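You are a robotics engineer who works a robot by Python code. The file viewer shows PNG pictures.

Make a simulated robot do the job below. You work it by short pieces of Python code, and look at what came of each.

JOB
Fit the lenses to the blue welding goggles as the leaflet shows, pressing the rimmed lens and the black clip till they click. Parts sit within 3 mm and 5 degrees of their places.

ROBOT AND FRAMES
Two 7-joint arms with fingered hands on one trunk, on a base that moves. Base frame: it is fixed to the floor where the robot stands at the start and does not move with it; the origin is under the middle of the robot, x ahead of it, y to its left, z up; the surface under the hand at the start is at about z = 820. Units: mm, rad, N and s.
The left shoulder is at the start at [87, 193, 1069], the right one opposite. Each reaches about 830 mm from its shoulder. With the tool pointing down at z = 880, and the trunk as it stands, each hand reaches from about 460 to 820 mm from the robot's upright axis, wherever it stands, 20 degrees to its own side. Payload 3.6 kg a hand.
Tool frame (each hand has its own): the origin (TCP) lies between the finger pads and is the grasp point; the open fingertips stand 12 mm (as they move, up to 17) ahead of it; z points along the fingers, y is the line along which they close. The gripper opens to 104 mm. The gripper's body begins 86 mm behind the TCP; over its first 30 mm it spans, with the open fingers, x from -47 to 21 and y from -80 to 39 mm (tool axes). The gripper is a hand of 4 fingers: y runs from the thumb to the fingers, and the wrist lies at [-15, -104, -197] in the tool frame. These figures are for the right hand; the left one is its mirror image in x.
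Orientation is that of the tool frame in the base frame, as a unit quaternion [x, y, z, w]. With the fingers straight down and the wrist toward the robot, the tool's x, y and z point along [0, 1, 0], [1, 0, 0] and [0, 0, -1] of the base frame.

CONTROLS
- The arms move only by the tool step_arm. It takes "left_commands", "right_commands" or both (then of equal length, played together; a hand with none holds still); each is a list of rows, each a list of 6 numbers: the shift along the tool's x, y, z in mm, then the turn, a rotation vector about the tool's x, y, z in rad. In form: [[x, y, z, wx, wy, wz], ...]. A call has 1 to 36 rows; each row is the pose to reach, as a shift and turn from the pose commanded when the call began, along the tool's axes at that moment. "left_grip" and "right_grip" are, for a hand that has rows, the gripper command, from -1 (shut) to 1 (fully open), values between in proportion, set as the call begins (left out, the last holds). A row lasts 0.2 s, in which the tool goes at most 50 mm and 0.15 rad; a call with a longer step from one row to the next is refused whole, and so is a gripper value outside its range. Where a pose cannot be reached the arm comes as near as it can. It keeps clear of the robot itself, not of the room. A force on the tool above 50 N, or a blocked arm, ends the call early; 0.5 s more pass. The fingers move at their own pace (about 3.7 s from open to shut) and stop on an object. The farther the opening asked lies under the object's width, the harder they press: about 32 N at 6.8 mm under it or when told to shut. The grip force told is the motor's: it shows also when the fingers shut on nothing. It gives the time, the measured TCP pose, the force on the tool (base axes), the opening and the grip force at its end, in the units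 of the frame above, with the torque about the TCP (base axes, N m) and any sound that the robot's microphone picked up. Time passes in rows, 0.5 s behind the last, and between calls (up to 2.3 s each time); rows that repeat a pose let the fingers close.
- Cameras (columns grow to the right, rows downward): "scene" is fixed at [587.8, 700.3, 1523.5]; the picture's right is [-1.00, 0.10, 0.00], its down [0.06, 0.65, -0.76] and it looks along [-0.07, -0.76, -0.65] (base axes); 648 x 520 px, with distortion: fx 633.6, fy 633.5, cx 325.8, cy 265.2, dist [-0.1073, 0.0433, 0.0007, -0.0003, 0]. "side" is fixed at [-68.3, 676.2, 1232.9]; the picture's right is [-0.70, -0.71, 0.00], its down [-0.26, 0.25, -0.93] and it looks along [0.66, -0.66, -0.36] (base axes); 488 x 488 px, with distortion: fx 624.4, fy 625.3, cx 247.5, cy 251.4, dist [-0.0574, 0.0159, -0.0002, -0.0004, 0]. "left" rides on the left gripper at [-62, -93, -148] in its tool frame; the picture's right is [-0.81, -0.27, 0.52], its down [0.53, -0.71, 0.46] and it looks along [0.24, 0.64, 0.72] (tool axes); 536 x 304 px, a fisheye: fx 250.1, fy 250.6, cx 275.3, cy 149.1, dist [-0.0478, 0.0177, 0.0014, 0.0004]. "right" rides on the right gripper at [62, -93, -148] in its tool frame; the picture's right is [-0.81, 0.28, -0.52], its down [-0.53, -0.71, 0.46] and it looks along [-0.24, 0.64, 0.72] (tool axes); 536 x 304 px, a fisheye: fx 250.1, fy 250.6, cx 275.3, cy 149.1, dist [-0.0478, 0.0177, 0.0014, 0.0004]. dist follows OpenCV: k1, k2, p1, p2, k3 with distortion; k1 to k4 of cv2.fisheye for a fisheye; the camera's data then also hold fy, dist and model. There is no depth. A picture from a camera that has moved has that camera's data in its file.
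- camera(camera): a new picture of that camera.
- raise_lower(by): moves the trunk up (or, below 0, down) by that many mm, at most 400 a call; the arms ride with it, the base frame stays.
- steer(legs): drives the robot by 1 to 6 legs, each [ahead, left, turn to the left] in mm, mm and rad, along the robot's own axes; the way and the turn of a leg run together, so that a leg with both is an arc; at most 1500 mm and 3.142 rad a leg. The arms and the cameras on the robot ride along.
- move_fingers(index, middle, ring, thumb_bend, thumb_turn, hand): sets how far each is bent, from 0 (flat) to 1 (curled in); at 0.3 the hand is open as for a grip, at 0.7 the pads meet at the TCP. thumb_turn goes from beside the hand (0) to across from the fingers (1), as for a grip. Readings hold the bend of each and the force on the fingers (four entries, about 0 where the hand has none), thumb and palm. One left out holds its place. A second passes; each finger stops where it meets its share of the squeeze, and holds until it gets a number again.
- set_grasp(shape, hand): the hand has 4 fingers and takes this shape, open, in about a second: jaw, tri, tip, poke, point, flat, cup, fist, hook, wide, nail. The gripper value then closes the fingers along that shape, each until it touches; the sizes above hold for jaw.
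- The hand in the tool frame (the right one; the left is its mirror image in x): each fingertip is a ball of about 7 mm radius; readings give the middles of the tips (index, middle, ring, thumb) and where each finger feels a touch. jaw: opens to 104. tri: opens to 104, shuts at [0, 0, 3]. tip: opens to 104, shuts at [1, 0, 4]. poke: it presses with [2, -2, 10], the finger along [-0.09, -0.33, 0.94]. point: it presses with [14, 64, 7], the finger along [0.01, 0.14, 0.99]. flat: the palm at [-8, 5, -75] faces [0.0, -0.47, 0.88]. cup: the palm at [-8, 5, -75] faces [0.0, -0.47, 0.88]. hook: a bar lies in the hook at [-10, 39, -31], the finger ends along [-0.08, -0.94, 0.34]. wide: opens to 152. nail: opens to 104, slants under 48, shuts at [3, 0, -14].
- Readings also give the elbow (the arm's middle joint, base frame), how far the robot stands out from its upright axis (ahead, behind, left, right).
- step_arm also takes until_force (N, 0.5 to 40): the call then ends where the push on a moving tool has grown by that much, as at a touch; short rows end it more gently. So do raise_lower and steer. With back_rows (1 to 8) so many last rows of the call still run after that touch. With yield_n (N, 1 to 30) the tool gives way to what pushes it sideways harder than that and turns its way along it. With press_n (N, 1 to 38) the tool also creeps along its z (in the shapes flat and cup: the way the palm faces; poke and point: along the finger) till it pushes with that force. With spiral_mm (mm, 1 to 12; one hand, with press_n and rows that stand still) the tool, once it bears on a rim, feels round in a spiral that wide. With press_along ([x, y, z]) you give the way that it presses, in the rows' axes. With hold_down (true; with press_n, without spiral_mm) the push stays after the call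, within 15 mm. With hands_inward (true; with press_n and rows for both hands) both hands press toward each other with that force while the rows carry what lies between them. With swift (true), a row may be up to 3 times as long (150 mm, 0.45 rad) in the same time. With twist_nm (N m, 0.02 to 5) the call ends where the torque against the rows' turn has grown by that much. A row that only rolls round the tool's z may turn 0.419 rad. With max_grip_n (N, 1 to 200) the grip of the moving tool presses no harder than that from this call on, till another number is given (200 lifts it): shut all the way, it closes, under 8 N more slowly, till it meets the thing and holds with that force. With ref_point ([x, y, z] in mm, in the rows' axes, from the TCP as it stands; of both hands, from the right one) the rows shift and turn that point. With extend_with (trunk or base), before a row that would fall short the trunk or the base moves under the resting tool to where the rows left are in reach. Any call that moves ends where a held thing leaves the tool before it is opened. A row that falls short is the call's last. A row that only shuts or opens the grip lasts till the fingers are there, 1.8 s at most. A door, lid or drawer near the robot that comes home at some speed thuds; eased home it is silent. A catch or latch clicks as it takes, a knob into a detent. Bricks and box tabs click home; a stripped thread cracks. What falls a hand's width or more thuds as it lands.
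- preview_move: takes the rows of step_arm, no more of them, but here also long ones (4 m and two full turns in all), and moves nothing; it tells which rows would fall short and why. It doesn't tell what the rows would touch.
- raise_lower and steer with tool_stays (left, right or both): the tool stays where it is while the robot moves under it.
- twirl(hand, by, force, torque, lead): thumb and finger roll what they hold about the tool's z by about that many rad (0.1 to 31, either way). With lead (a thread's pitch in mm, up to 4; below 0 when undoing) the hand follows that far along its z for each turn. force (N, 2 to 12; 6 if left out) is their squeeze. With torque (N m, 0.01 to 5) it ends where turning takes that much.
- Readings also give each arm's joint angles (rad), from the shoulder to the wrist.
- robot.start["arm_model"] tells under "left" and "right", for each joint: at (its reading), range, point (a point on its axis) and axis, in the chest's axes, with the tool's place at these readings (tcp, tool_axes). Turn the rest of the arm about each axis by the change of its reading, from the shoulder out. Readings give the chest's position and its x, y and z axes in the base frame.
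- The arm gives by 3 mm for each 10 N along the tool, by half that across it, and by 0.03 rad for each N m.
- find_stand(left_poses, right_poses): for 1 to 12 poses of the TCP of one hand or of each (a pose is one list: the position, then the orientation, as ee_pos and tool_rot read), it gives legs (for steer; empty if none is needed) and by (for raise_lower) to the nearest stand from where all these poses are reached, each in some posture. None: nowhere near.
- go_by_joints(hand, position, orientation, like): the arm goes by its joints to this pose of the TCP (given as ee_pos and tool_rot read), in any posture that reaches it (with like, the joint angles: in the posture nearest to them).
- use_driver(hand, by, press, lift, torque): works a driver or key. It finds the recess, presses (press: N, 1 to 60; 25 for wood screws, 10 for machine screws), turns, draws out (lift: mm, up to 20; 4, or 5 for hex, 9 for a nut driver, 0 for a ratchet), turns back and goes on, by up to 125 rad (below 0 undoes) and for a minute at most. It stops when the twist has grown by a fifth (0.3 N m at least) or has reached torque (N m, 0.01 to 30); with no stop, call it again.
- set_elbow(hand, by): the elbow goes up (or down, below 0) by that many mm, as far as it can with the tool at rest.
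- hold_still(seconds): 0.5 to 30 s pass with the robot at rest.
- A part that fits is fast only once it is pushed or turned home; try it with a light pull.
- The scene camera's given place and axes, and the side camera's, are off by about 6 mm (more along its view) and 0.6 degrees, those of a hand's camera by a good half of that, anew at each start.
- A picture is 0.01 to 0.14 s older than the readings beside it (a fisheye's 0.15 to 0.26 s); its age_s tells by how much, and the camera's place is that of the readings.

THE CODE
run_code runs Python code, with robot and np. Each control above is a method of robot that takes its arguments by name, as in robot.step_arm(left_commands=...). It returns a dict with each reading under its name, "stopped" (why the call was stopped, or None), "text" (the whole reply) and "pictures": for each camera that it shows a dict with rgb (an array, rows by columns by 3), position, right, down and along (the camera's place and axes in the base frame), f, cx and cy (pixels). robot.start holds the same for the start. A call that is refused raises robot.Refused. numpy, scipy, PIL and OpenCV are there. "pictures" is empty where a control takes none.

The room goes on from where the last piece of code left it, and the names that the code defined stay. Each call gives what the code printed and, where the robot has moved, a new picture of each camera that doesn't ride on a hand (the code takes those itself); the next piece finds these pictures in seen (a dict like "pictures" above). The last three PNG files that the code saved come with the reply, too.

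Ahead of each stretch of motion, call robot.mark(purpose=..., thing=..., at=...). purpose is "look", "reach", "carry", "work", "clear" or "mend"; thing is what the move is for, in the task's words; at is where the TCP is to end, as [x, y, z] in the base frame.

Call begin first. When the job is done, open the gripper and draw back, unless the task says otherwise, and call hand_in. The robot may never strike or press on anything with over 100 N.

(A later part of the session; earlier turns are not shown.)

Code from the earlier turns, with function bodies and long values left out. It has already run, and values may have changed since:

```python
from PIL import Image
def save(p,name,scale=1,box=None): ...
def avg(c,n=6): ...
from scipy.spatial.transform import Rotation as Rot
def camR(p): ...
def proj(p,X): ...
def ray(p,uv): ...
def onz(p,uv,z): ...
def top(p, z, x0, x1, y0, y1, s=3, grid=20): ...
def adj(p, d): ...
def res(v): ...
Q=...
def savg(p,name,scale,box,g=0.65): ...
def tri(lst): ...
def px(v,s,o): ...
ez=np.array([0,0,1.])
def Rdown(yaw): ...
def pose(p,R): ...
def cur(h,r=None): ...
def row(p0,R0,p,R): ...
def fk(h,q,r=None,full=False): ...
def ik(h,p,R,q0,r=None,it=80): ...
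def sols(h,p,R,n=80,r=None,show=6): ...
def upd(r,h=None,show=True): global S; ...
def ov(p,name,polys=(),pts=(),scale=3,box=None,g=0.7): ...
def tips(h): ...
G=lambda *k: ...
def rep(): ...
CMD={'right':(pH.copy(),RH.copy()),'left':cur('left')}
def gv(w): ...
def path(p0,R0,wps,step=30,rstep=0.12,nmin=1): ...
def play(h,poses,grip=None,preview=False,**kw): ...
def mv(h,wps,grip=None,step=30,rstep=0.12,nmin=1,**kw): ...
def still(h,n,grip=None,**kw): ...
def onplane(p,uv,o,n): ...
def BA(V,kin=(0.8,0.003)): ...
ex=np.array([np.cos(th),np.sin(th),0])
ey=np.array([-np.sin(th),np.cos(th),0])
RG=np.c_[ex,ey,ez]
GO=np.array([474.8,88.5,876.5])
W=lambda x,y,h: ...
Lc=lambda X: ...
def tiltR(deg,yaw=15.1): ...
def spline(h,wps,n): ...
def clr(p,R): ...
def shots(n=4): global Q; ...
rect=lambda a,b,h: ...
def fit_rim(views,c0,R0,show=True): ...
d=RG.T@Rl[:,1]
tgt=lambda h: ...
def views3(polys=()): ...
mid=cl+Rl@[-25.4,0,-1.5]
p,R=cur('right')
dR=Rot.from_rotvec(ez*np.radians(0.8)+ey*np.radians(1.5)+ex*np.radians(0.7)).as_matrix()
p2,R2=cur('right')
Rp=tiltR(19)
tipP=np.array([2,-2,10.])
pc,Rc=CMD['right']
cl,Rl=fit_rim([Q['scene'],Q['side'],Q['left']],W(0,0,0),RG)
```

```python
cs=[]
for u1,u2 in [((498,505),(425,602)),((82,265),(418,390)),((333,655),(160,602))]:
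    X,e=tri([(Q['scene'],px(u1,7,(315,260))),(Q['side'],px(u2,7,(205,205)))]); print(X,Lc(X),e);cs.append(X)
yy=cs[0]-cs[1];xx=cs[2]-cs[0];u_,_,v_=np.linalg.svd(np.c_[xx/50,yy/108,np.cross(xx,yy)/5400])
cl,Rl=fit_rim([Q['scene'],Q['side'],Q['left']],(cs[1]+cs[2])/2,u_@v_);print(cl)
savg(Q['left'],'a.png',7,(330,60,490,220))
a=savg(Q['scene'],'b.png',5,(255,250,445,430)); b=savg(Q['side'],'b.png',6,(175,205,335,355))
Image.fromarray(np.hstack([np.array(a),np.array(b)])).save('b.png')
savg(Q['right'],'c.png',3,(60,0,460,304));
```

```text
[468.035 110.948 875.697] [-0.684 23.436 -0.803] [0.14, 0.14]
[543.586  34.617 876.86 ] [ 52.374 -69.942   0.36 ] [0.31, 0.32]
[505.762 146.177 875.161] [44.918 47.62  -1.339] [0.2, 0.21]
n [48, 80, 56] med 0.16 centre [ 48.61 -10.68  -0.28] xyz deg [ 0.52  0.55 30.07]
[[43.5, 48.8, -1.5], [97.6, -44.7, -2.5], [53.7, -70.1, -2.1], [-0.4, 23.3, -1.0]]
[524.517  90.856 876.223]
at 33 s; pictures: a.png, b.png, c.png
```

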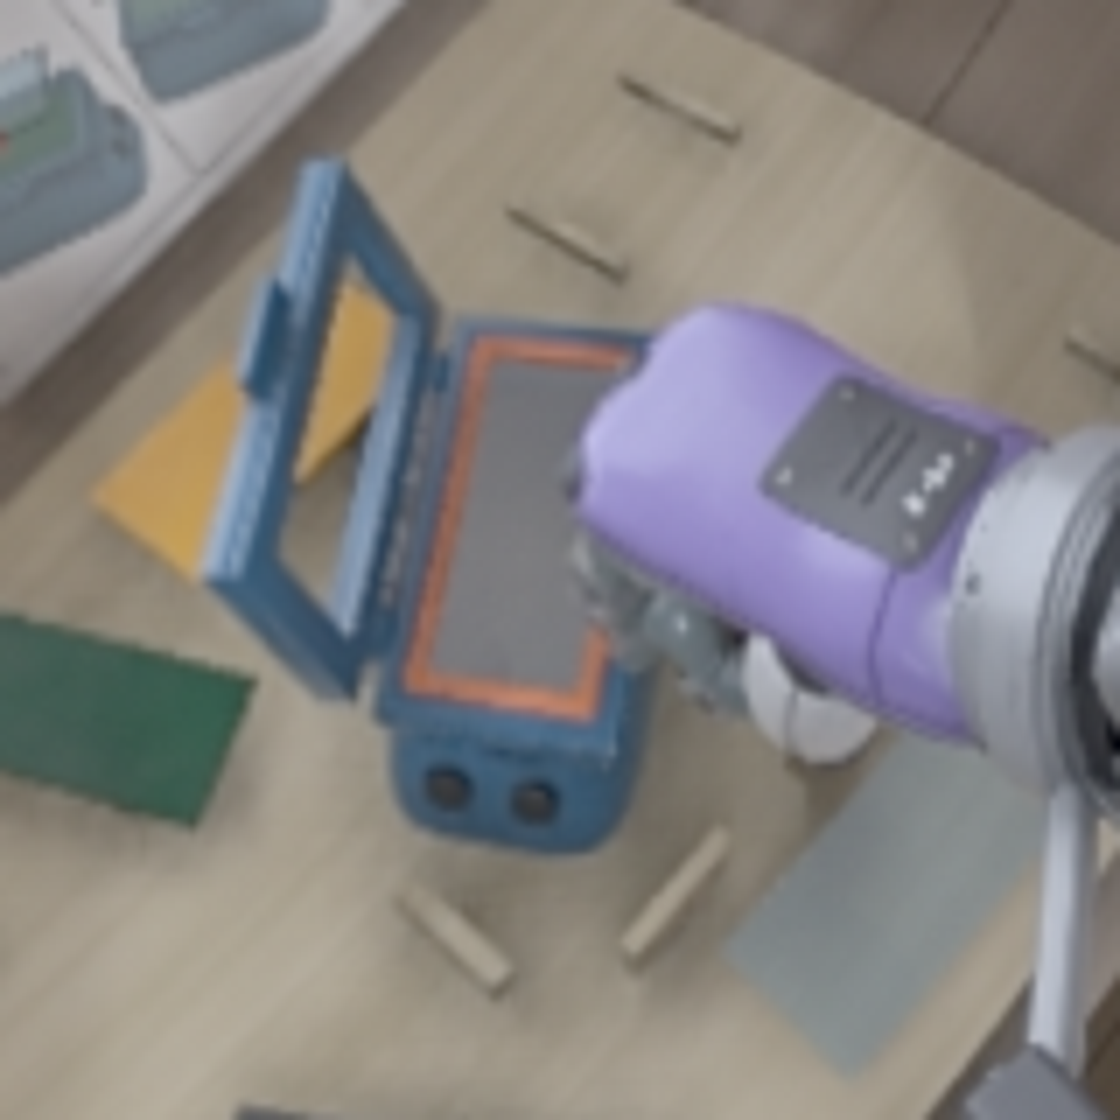

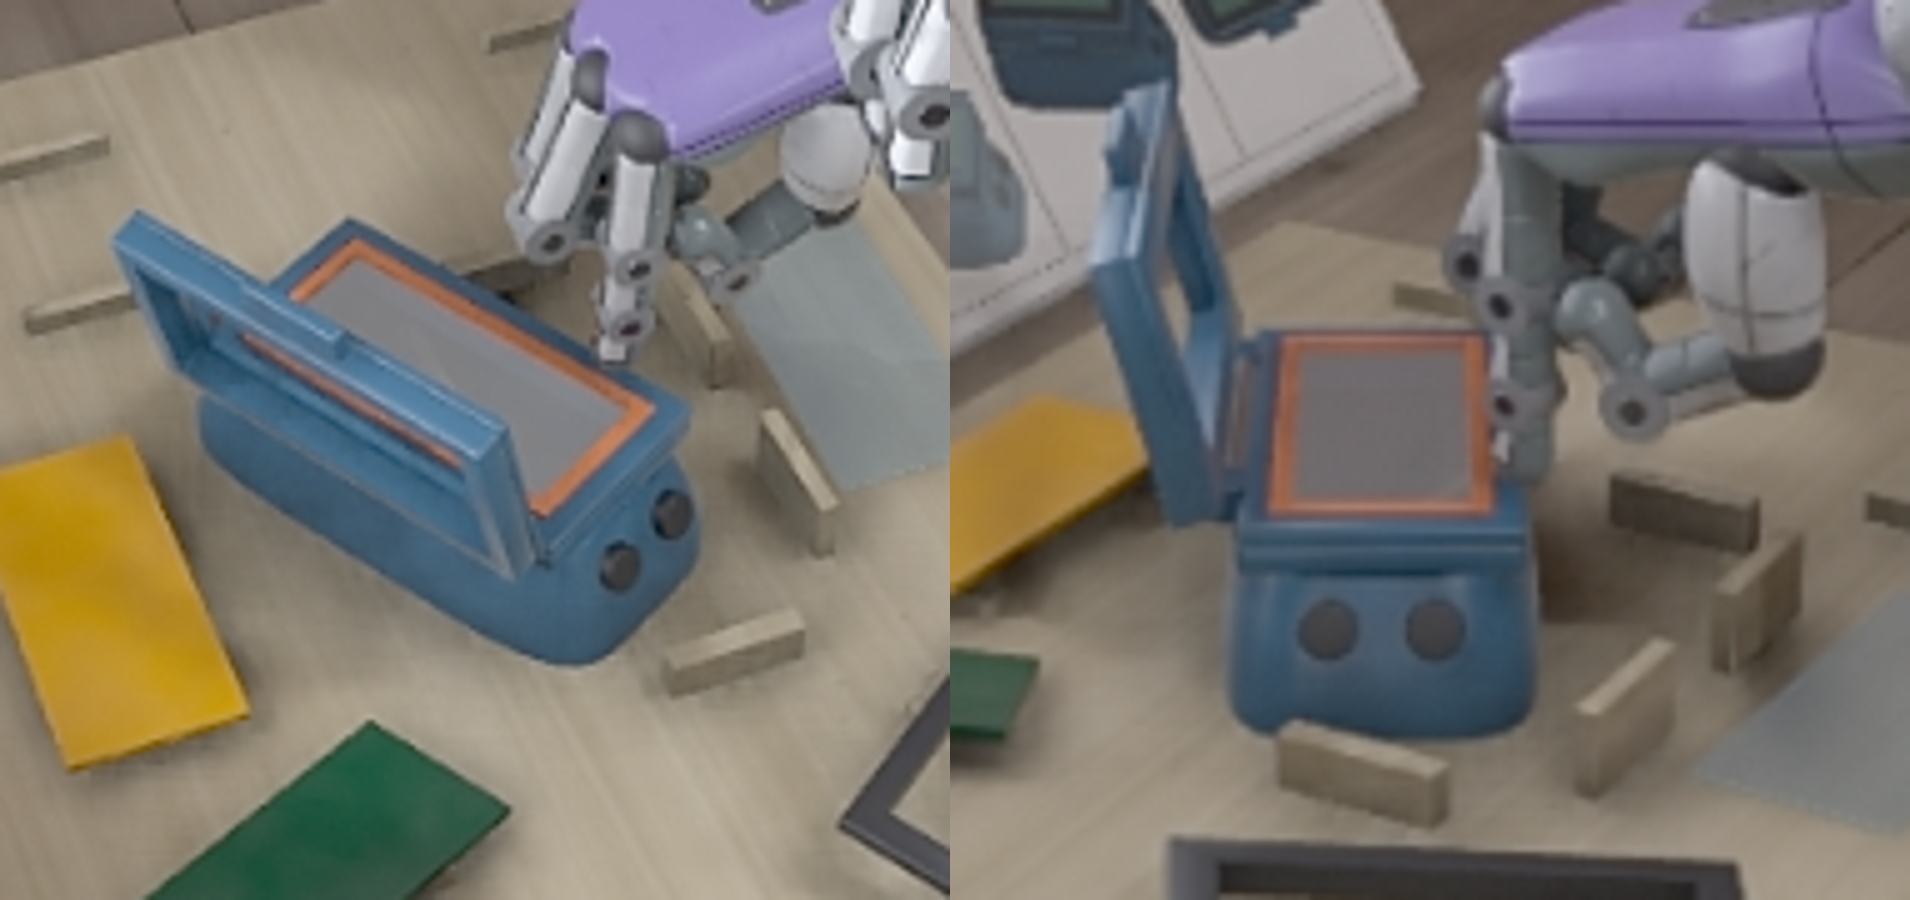

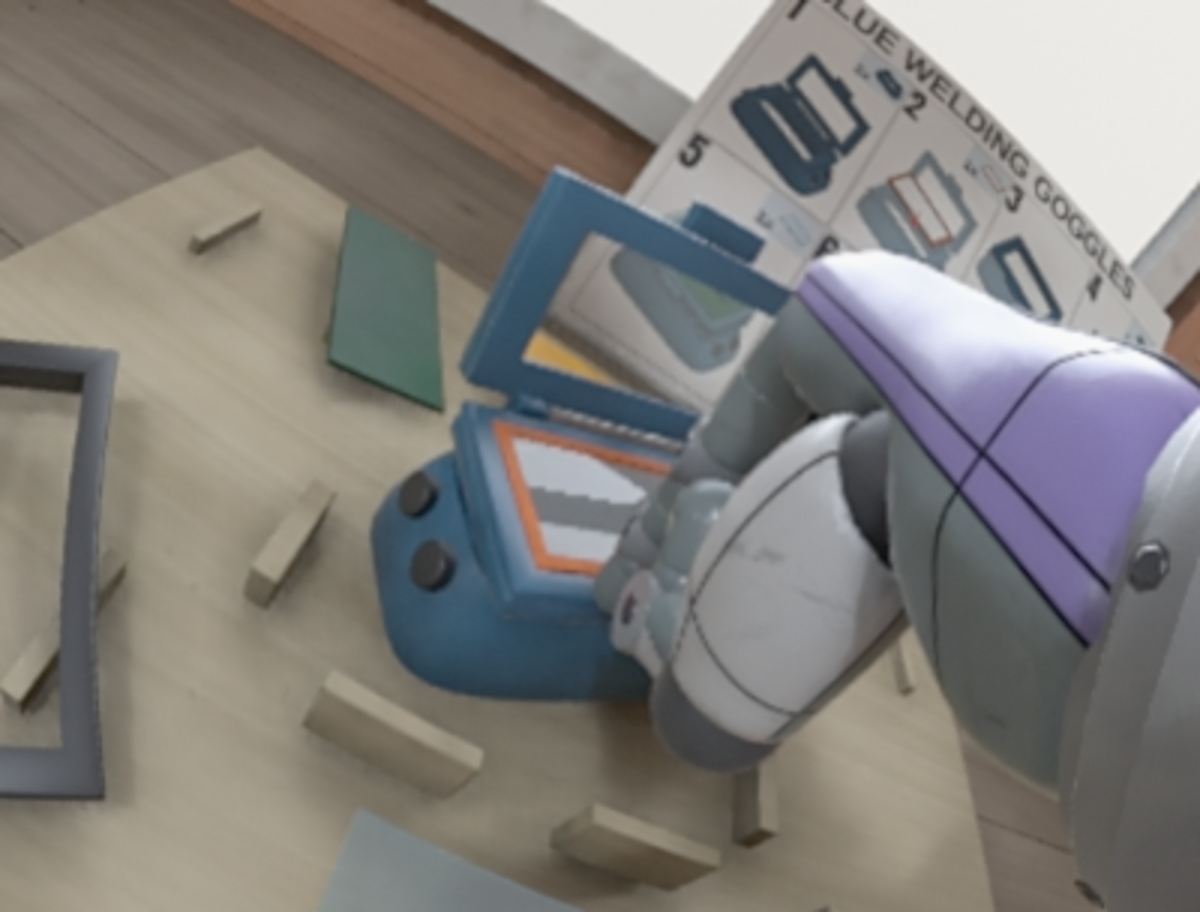

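```python
GO0=GO.copy();RG0=RG.copy()
def setG(c,yaw):
    global GO,RG,ex,ey,GY
    GY=yaw; t=np.radians(yaw); ex=np.array([np.cos(t),np.sin(t),0]); ey=np.array([-np.sin(t),np.cos(t),0]); RG=np.c_[ex,ey,ez]; GO=np.array([c[0],c[1],876.5])
setG([524.3,90.6],45.1)
Rp=tiltR(19,GY); tipP=np.array([2.5,1,10.5])
robot.mark(purpose='work',thing='rimmed lens',at=(W(0,0,-2)-Rp@tipP).round(1).tolist())
pc,Rc=CMD['right']
r=play('right',spline('right',[(pc+[3,0,11],Rc),(W(0,0,8)-Rp@tipP,Rp)],9))
r=mv('right',[(W(0,0,-14)-Rp@tipP,Rp)],step=1.2,until_force=20)
shots(3); cl,Rl=fit_rim([Q['scene'],Q['side'],Q['left']],W(0,0,0),RG)
def views3(polys=()):
    ov(Q['right'],'a.png',polys,[],5,(150,90,350,290))
    ims=[]
    for c in ['scene','side']:
        u=proj(Q[c],W(0,0,15)).round().astype(int); ims.append(ov(Q[c],'b.png',polys,[],7,(u[0]-65,u[1]-65,u[0]+65,u[1]+65)))
    Image.fromarray(np.hstack(ims)).save('b.png')
views3()
```

```text
clock: 34.9
right_ee_pos: [522.2, 86.0, 892.1]
right_tool_rot: [0.375, 0.912, 0.156, 0.063]
right_ft_force: [0.5, -0.1, -0.5]
right_wrist_torque: [0.01, 0.01, -0.01]
right_gripper_width: 0.1
right_grasp_force: 0.1
right_shape: poke
right_bend: [0.71, 0.93, 0.95, 1.0, 1.0]
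right_finger forces: [0.0, 0.1, 0.0, 0.0, 0.0, 0.0]
right_fingertips: [[4.1, -0.1, 3.7], [-9.2, -3.8, -47.4], [-24.7, -7.2, -55.3], [6.5, -3.6, -41.9]]
right_joint angles: [2.283, 0.517, -1.782, 2.037, 0.689, -0.77, 1.187]
right joints allow a turn about the tool's z of: [2.269, -0.524]
chest position: [69.4, -0.3, 1081.0]
stopped: None
clock: 39.4
right_ee_pos: [522.1, 86.5, 885.9]
right_tool_rot: [0.376, 0.911, 0.157, 0.063]
right_ft_force: [0.5, -0.6, 3.0]
right_wrist_torque: [0.05, -0.01, -0.01]
right_gripper_width: 0.1
right_grasp_force: 0.0
right_shape: poke
right_bend: [0.71, 0.93, 0.95, 1.0, 1.0]
right_finger forces: [3.2, 0.1, 0.1, 0.0, 0.0, 0.1]
right_fingertips: [[1.6, 0.9, 3.4], [-9.2, -3.8, -47.4], [-24.7, -7.2, -55.3], [6.5, -3.6, -41.9]]
right_touch: [[4.2, 2.0, 11.2], -, -, -]
right_joint angles: [2.25, 0.52, -1.772, 2.035, 0.663, -0.775, 1.185]
right joints allow a turn about the tool's z of: [2.269, -0.698]
chest position: [69.0, -0.4, 1080.9]
heard: snap
stopped in row 19 (right hand): the force on the tool changed by as much as was asked; the commanded pose now lies on the row's line, as far along as the tool got
stopped: stopped in row 19 (right hand): the force on the tool changed by as much as was asked; the commanded pose now lies on the row's line, as far along as the tool got
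n [37, 70, 55] med 0.21 centre [ 0.43 -0.44 -1.44] xyz deg [0.89 0.46 0.13]
[[25.7, 53.6, -2.9], [25.9, -54.4, -3.8], [-24.9, -54.5, -3.0], [-25.1, 53.5, -2.1]]
at 39 s; pictures: scene, side, a.png, b.png
```

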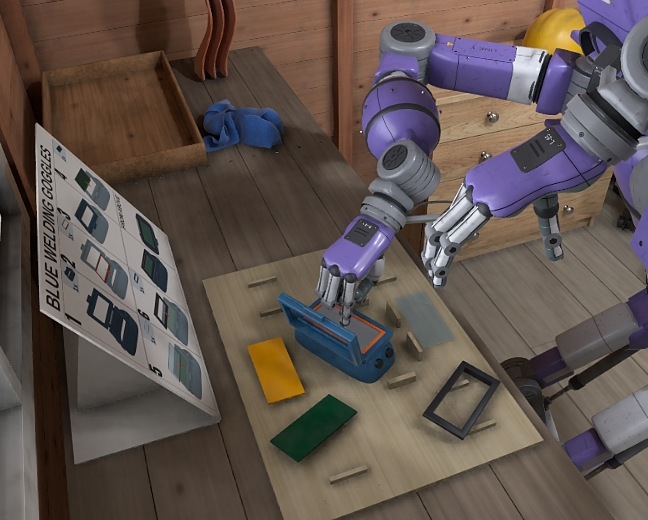

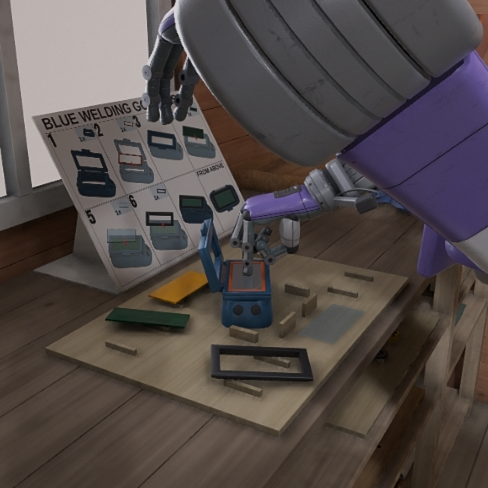

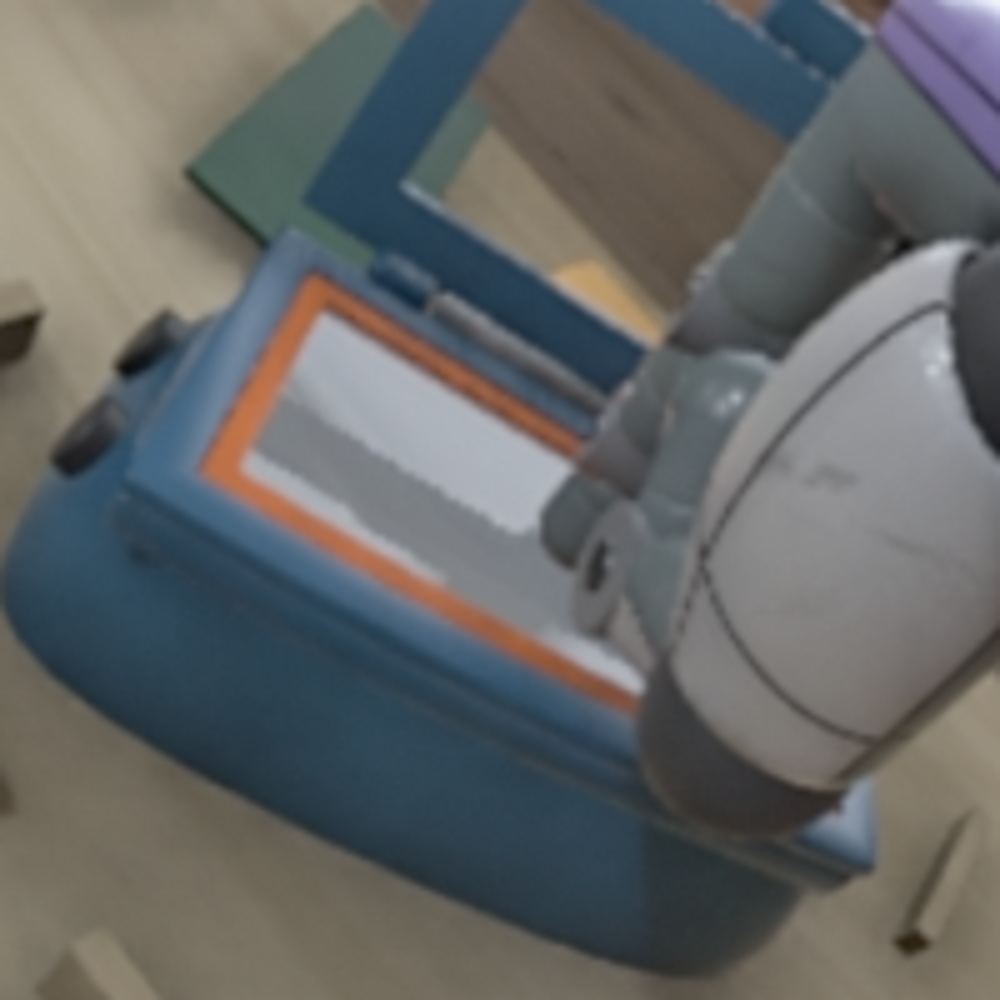

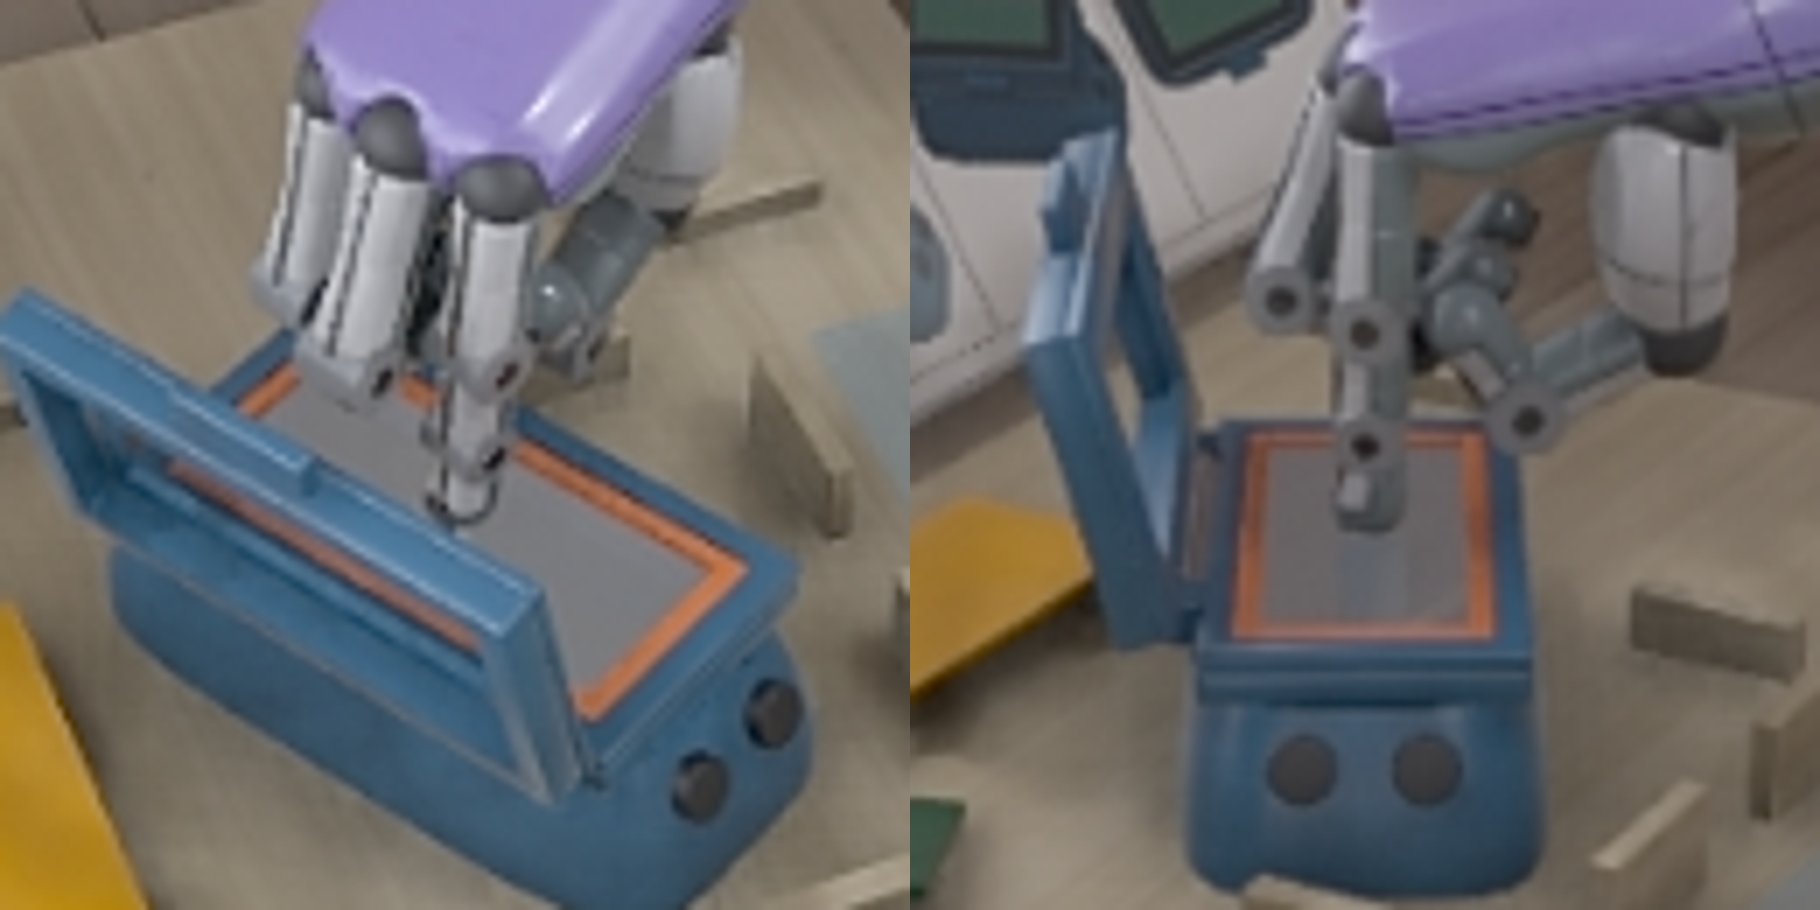

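```python
ball=np.array([2.5,0.5,3.5])
B=lambda x,h:(W(x,0,h)-Rp@ball,Rp)
def arc(d,s=72.5,t=17.8):
    a=np.radians(d); return B(35-s*np.cos(a)+t*np.sin(a), s*np.sin(a)+t*np.cos(a))
robot.mark(purpose='reach',thing='flap of the goggles',at=B(77,67)[0].round(1).tolist())
r=play('right',spline('right',[B(4,55),B(35,92),B(72,90),B(78,67)],13))
robot.mark(purpose='work',thing='flap of the goggles',at=arc(0)[0].round(1).tolist())
r=play('right',[arc(d) for d in np.arange(106,55,-4)],until_force=6)
shots(2);views3()
```

```text
clock: 42.3
right_ee_pos: [579.8, 142.5, 943.5]
right_tool_rot: [0.374, 0.912, 0.152, 0.063]
right_ft_force: [0.6, 0.0, -0.8]
right_wrist_torque: [-0.06, 0.0, 0.0]
right_gripper_width: 0.1
right_grasp_force: 0.0
right_shape: poke
right_bend: [0.71, 0.93, 0.95, 1.0, 1.0]
right_finger forces: [0.1, 0.0, 0.1, 0.0, 0.0, 0.0]
right_fingertips: [[1.6, 0.9, 3.4], [-9.2, -3.8, -47.4], [-24.7, -7.2, -55.3], [6.5, -3.6, -41.9]]
right_joint angles: [2.391, 0.298, -1.751, 1.691, 0.995, -0.696, 0.986]
right joints allow a turn about the tool's z of: [2.094, -0.175]
chest position: [70.2, 0.0, 1078.6]
stopped: None
clock: 45.6
right_ee_pos: [533.3, 94.6, 946.7]
right_tool_rot: [0.376, 0.912, 0.153, 0.064]
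right_ft_force: [0.0, -1.0, -1.2]
right_wrist_torque: [-0.01, -0.01, 0.01]
right_gripper_width: 0.1
right_grasp_force: 0.1
right_shape: poke
right_bend: [0.71, 0.93, 0.95, 1.0, 1.0]
right_finger forces: [0.3, 0.1, 0.0, 0.0, 0.0, 0.0]
right_fingertips: [[3.2, -2.1, 1.4], [-9.2, -3.8, -47.4], [-24.7, -7.2, -55.3], [5.8, -4.3, -40.4]]
right_joint angles: [2.403, 0.487, -1.737, 1.976, 0.908, -0.773, 1.084]
right joints allow a turn about the tool's z of: [2.443, -0.349]
chest position: [71.3, 0.1, 1079.9]
stopped: None
at 46 s; pictures: scene, side, a.png, b.png
```

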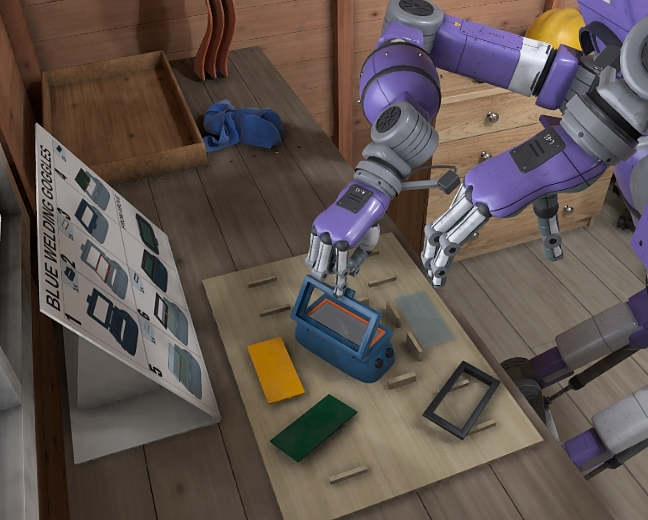

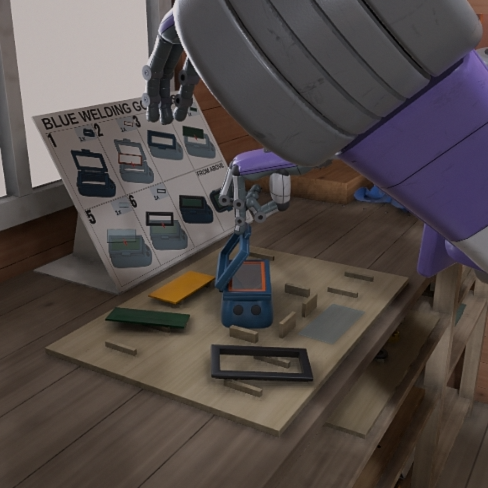

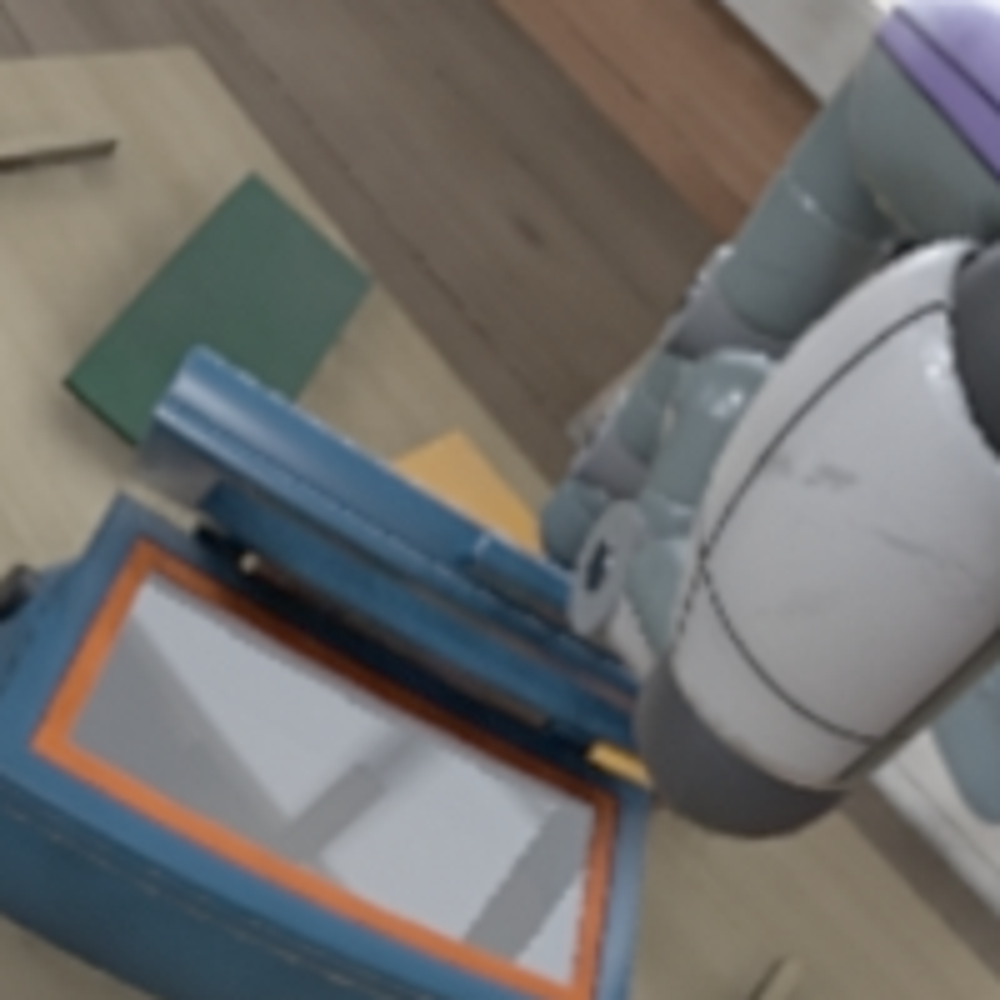

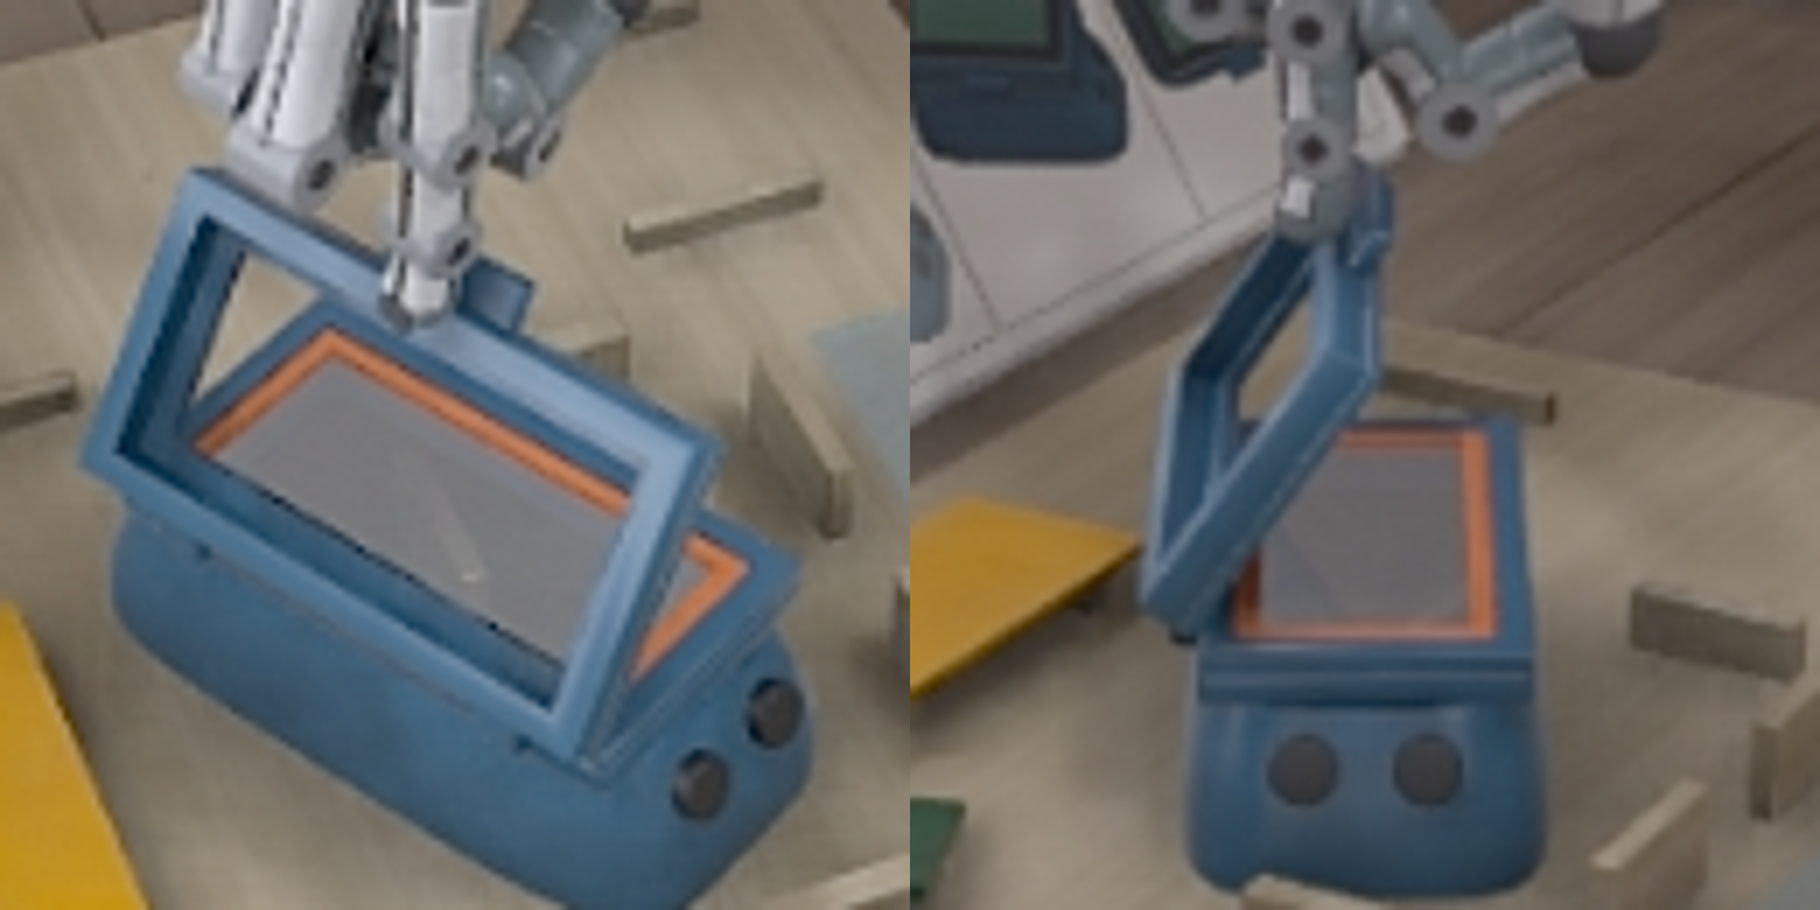

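```python
ds=np.arange(54,-1,-3)
pp=[arc(d,s=np.interp(d,[0,20,58],[64.5,66,72.5]),t=np.interp(d,[0,20,58],[20,19.5,17.8])) for d in ds]+[B(-29.5,h) for h in np.arange(19,13,-1)]
r=play('right',pp,until_force=7)
shots(3);views3([rect(32,61.5,11)]);print(Lc(tips('right')[0]))
```

```text
clock: 51.1
right_ee_pos: [503.3, 64.8, 896.1]
right_tool_rot: [0.375, 0.912, 0.155, 0.064]
right_ft_force: [-0.5, -0.1, 1.6]
right_wrist_torque: [0.02, 0.04, 0.04]
right_gripper_width: 0.1
right_grasp_force: 0.1
right_shape: poke
right_bend: [0.71, 0.93, 0.95, 1.0, 1.0]
right_finger forces: [2.4, 0.1, 0.1, 0.1, 0.0, 0.0]
right_fingertips: [[2.4, 0.5, 3.1], [-9.2, -3.8, -47.4], [-24.7, -7.2, -55.3], [6.2, -3.7, -41.1]]
right_touch: [[1.5, -0.7, 7.8], -, -, -]
right_joint angles: [2.286, 0.597, -1.765, 2.142, 0.686, -0.806, 1.185]
right joints allow a turn about the tool's z of: [2.094, -0.524]
chest position: [69.5, -0.7, 1079.3]
stopped in row 25 (right hand): the force on the tool changed by as much as was asked; the commanded pose now lies on the row's line, as far along as the tool got
stopped: stopped in row 25 (right hand): the force on the tool changed by as much as was asked; the commanded pose now lies on the row's line, as far along as the tool got
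[-31.61   -0.933  16.838]
at 51 s; pictures: scene, side, a.png, b.png
```

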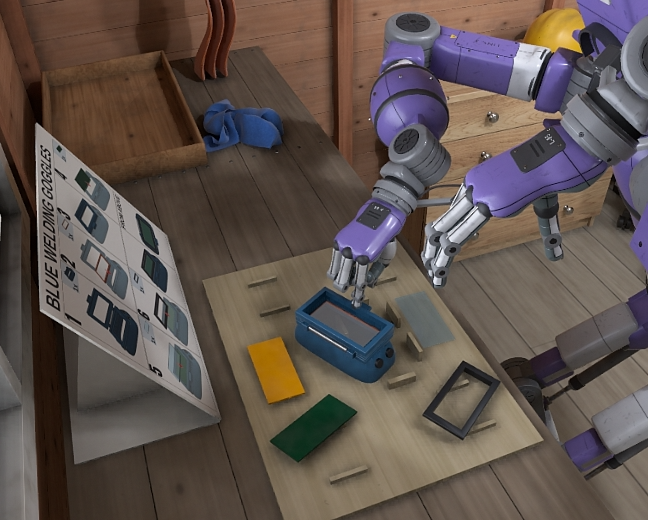

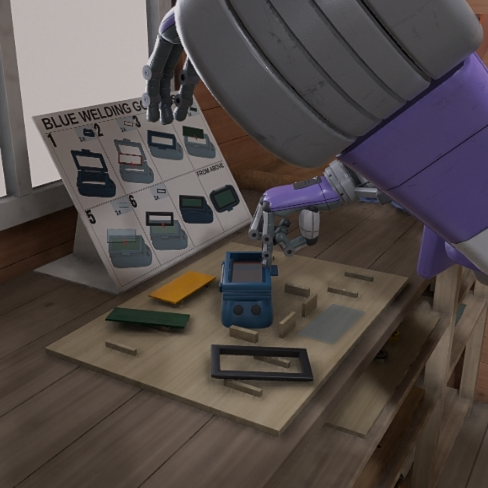

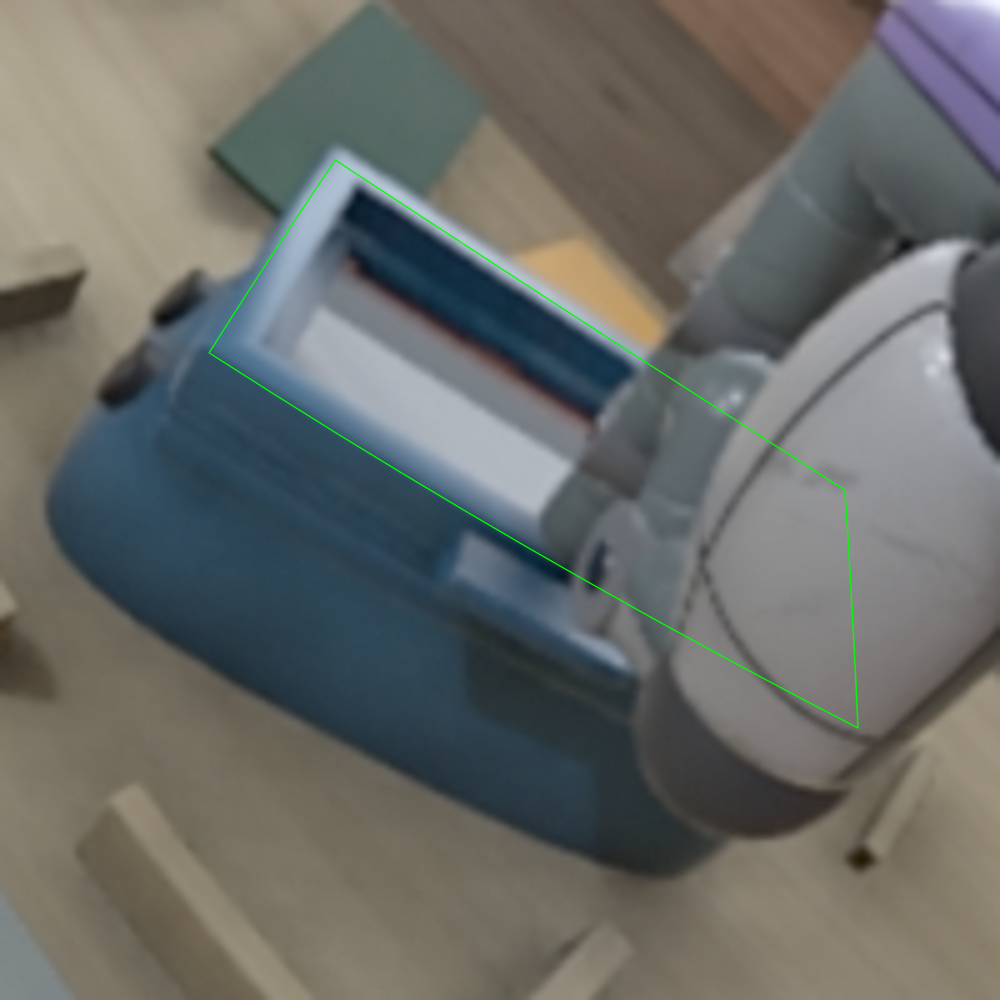

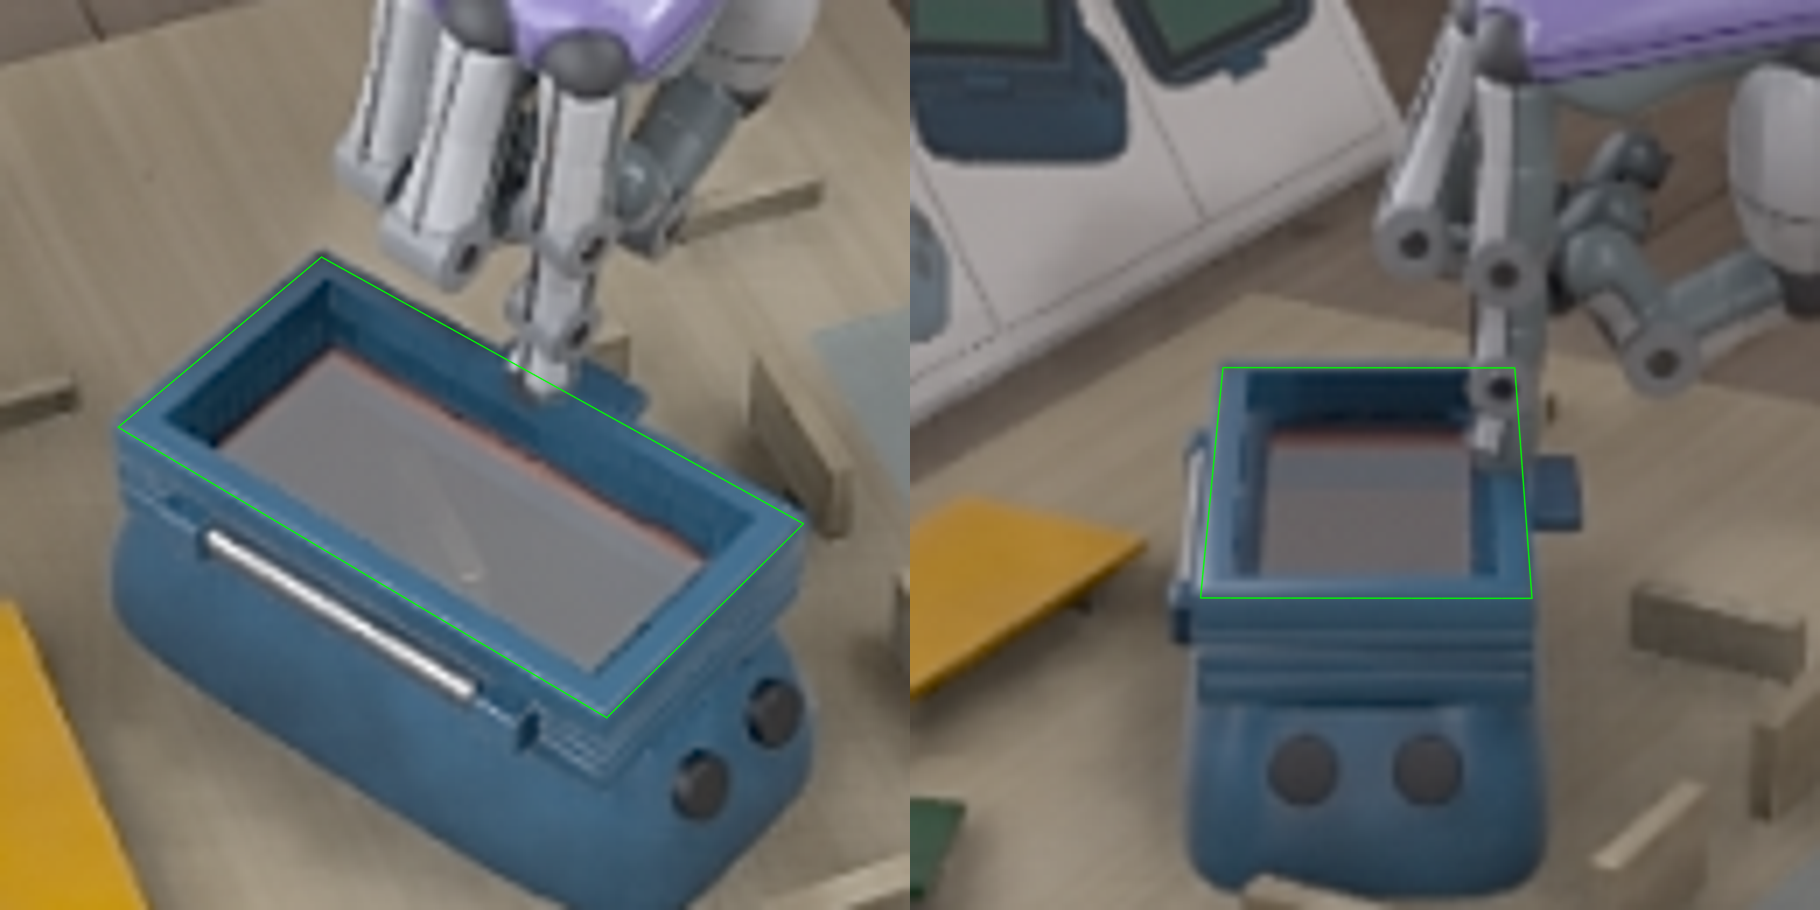

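```python
setG([524.7,90.7],45.2)
Rg=Rdown(GY); pg=W(2.5,27,-7)
robot.mark(purpose='mend',thing='blue welding goggles',at=pg.round(1).tolist())
pc,Rc=CMD['right']
r=play('right',spline('right',[(pc+[0,0,20],Rc),(W(2.5,27,62),Rg)],7))
r=upd(robot.set_grasp(shape='tri',hand='right'),'right')
shots(4);Qg=dict(Q);views3([rect(32,61.5,12),rect(25.8,54.4,12)])
```

```text
clock: 53.1
right_ee_pos: [509.9, 111.6, 937.6]
right_tool_rot: [0.382, 0.924, 0.0, -0.001]
right_ft_force: [0.1, -0.6, -0.6]
right_wrist_torque: [0.0, -0.01, -0.02]
right_gripper_width: 0.1
right_grasp_force: 0.1
right_shape: poke
right_bend: [0.71, 0.93, 0.95, 1.0, 1.0]
right_finger forces: [0.1, 0.1, 0.0, 0.0, 0.0, 0.0]
right_fingertips: [[2.4, 0.5, 3.1], [-9.2, -3.8, -47.4], [-24.7, -7.2, -55.3], [6.2, -3.7, -41.1]]
right_joint angles: [2.513, 0.284, -1.749, 1.765, 1.419, -0.946, 0.82]
right joints allow a turn about the tool's z of: [1.92, -1.92]
chest position: [70.7, -0.3, 1079.5]
stopped: None
clock: 54.0
right_ee_pos: [509.8, 112.1, 937.8]
right_tool_rot: [0.382, 0.924, 0.0, 0.0]
right_ft_force: [0.0, -0.6, -0.1]
right_wrist_torque: [-0.03, -0.02, -0.03]
right_gripper_width: 95.1
right_grasp_force: 0.1
right_shape: tri
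right_bend: [0.32, 0.34, 0.95, 0.33, 0.97]
right_finger forces: [0.0, 0.1, 0.0, 0.0, 0.1, 0.0]
right_fingertips: [[7.7, 56.3, 3.9], [-9.3, 53.7, 4.5], [-24.7, -7.2, -55.3], [0.9, -55.5, 3.1]]
right_joint angles: [2.513, 0.284, -1.747, 1.765, 1.419, -0.946, 0.82]
chest position: [70.7, 0.0, 1079.5]
at 54 s; pictures: scene, side, a.png, b.png
```

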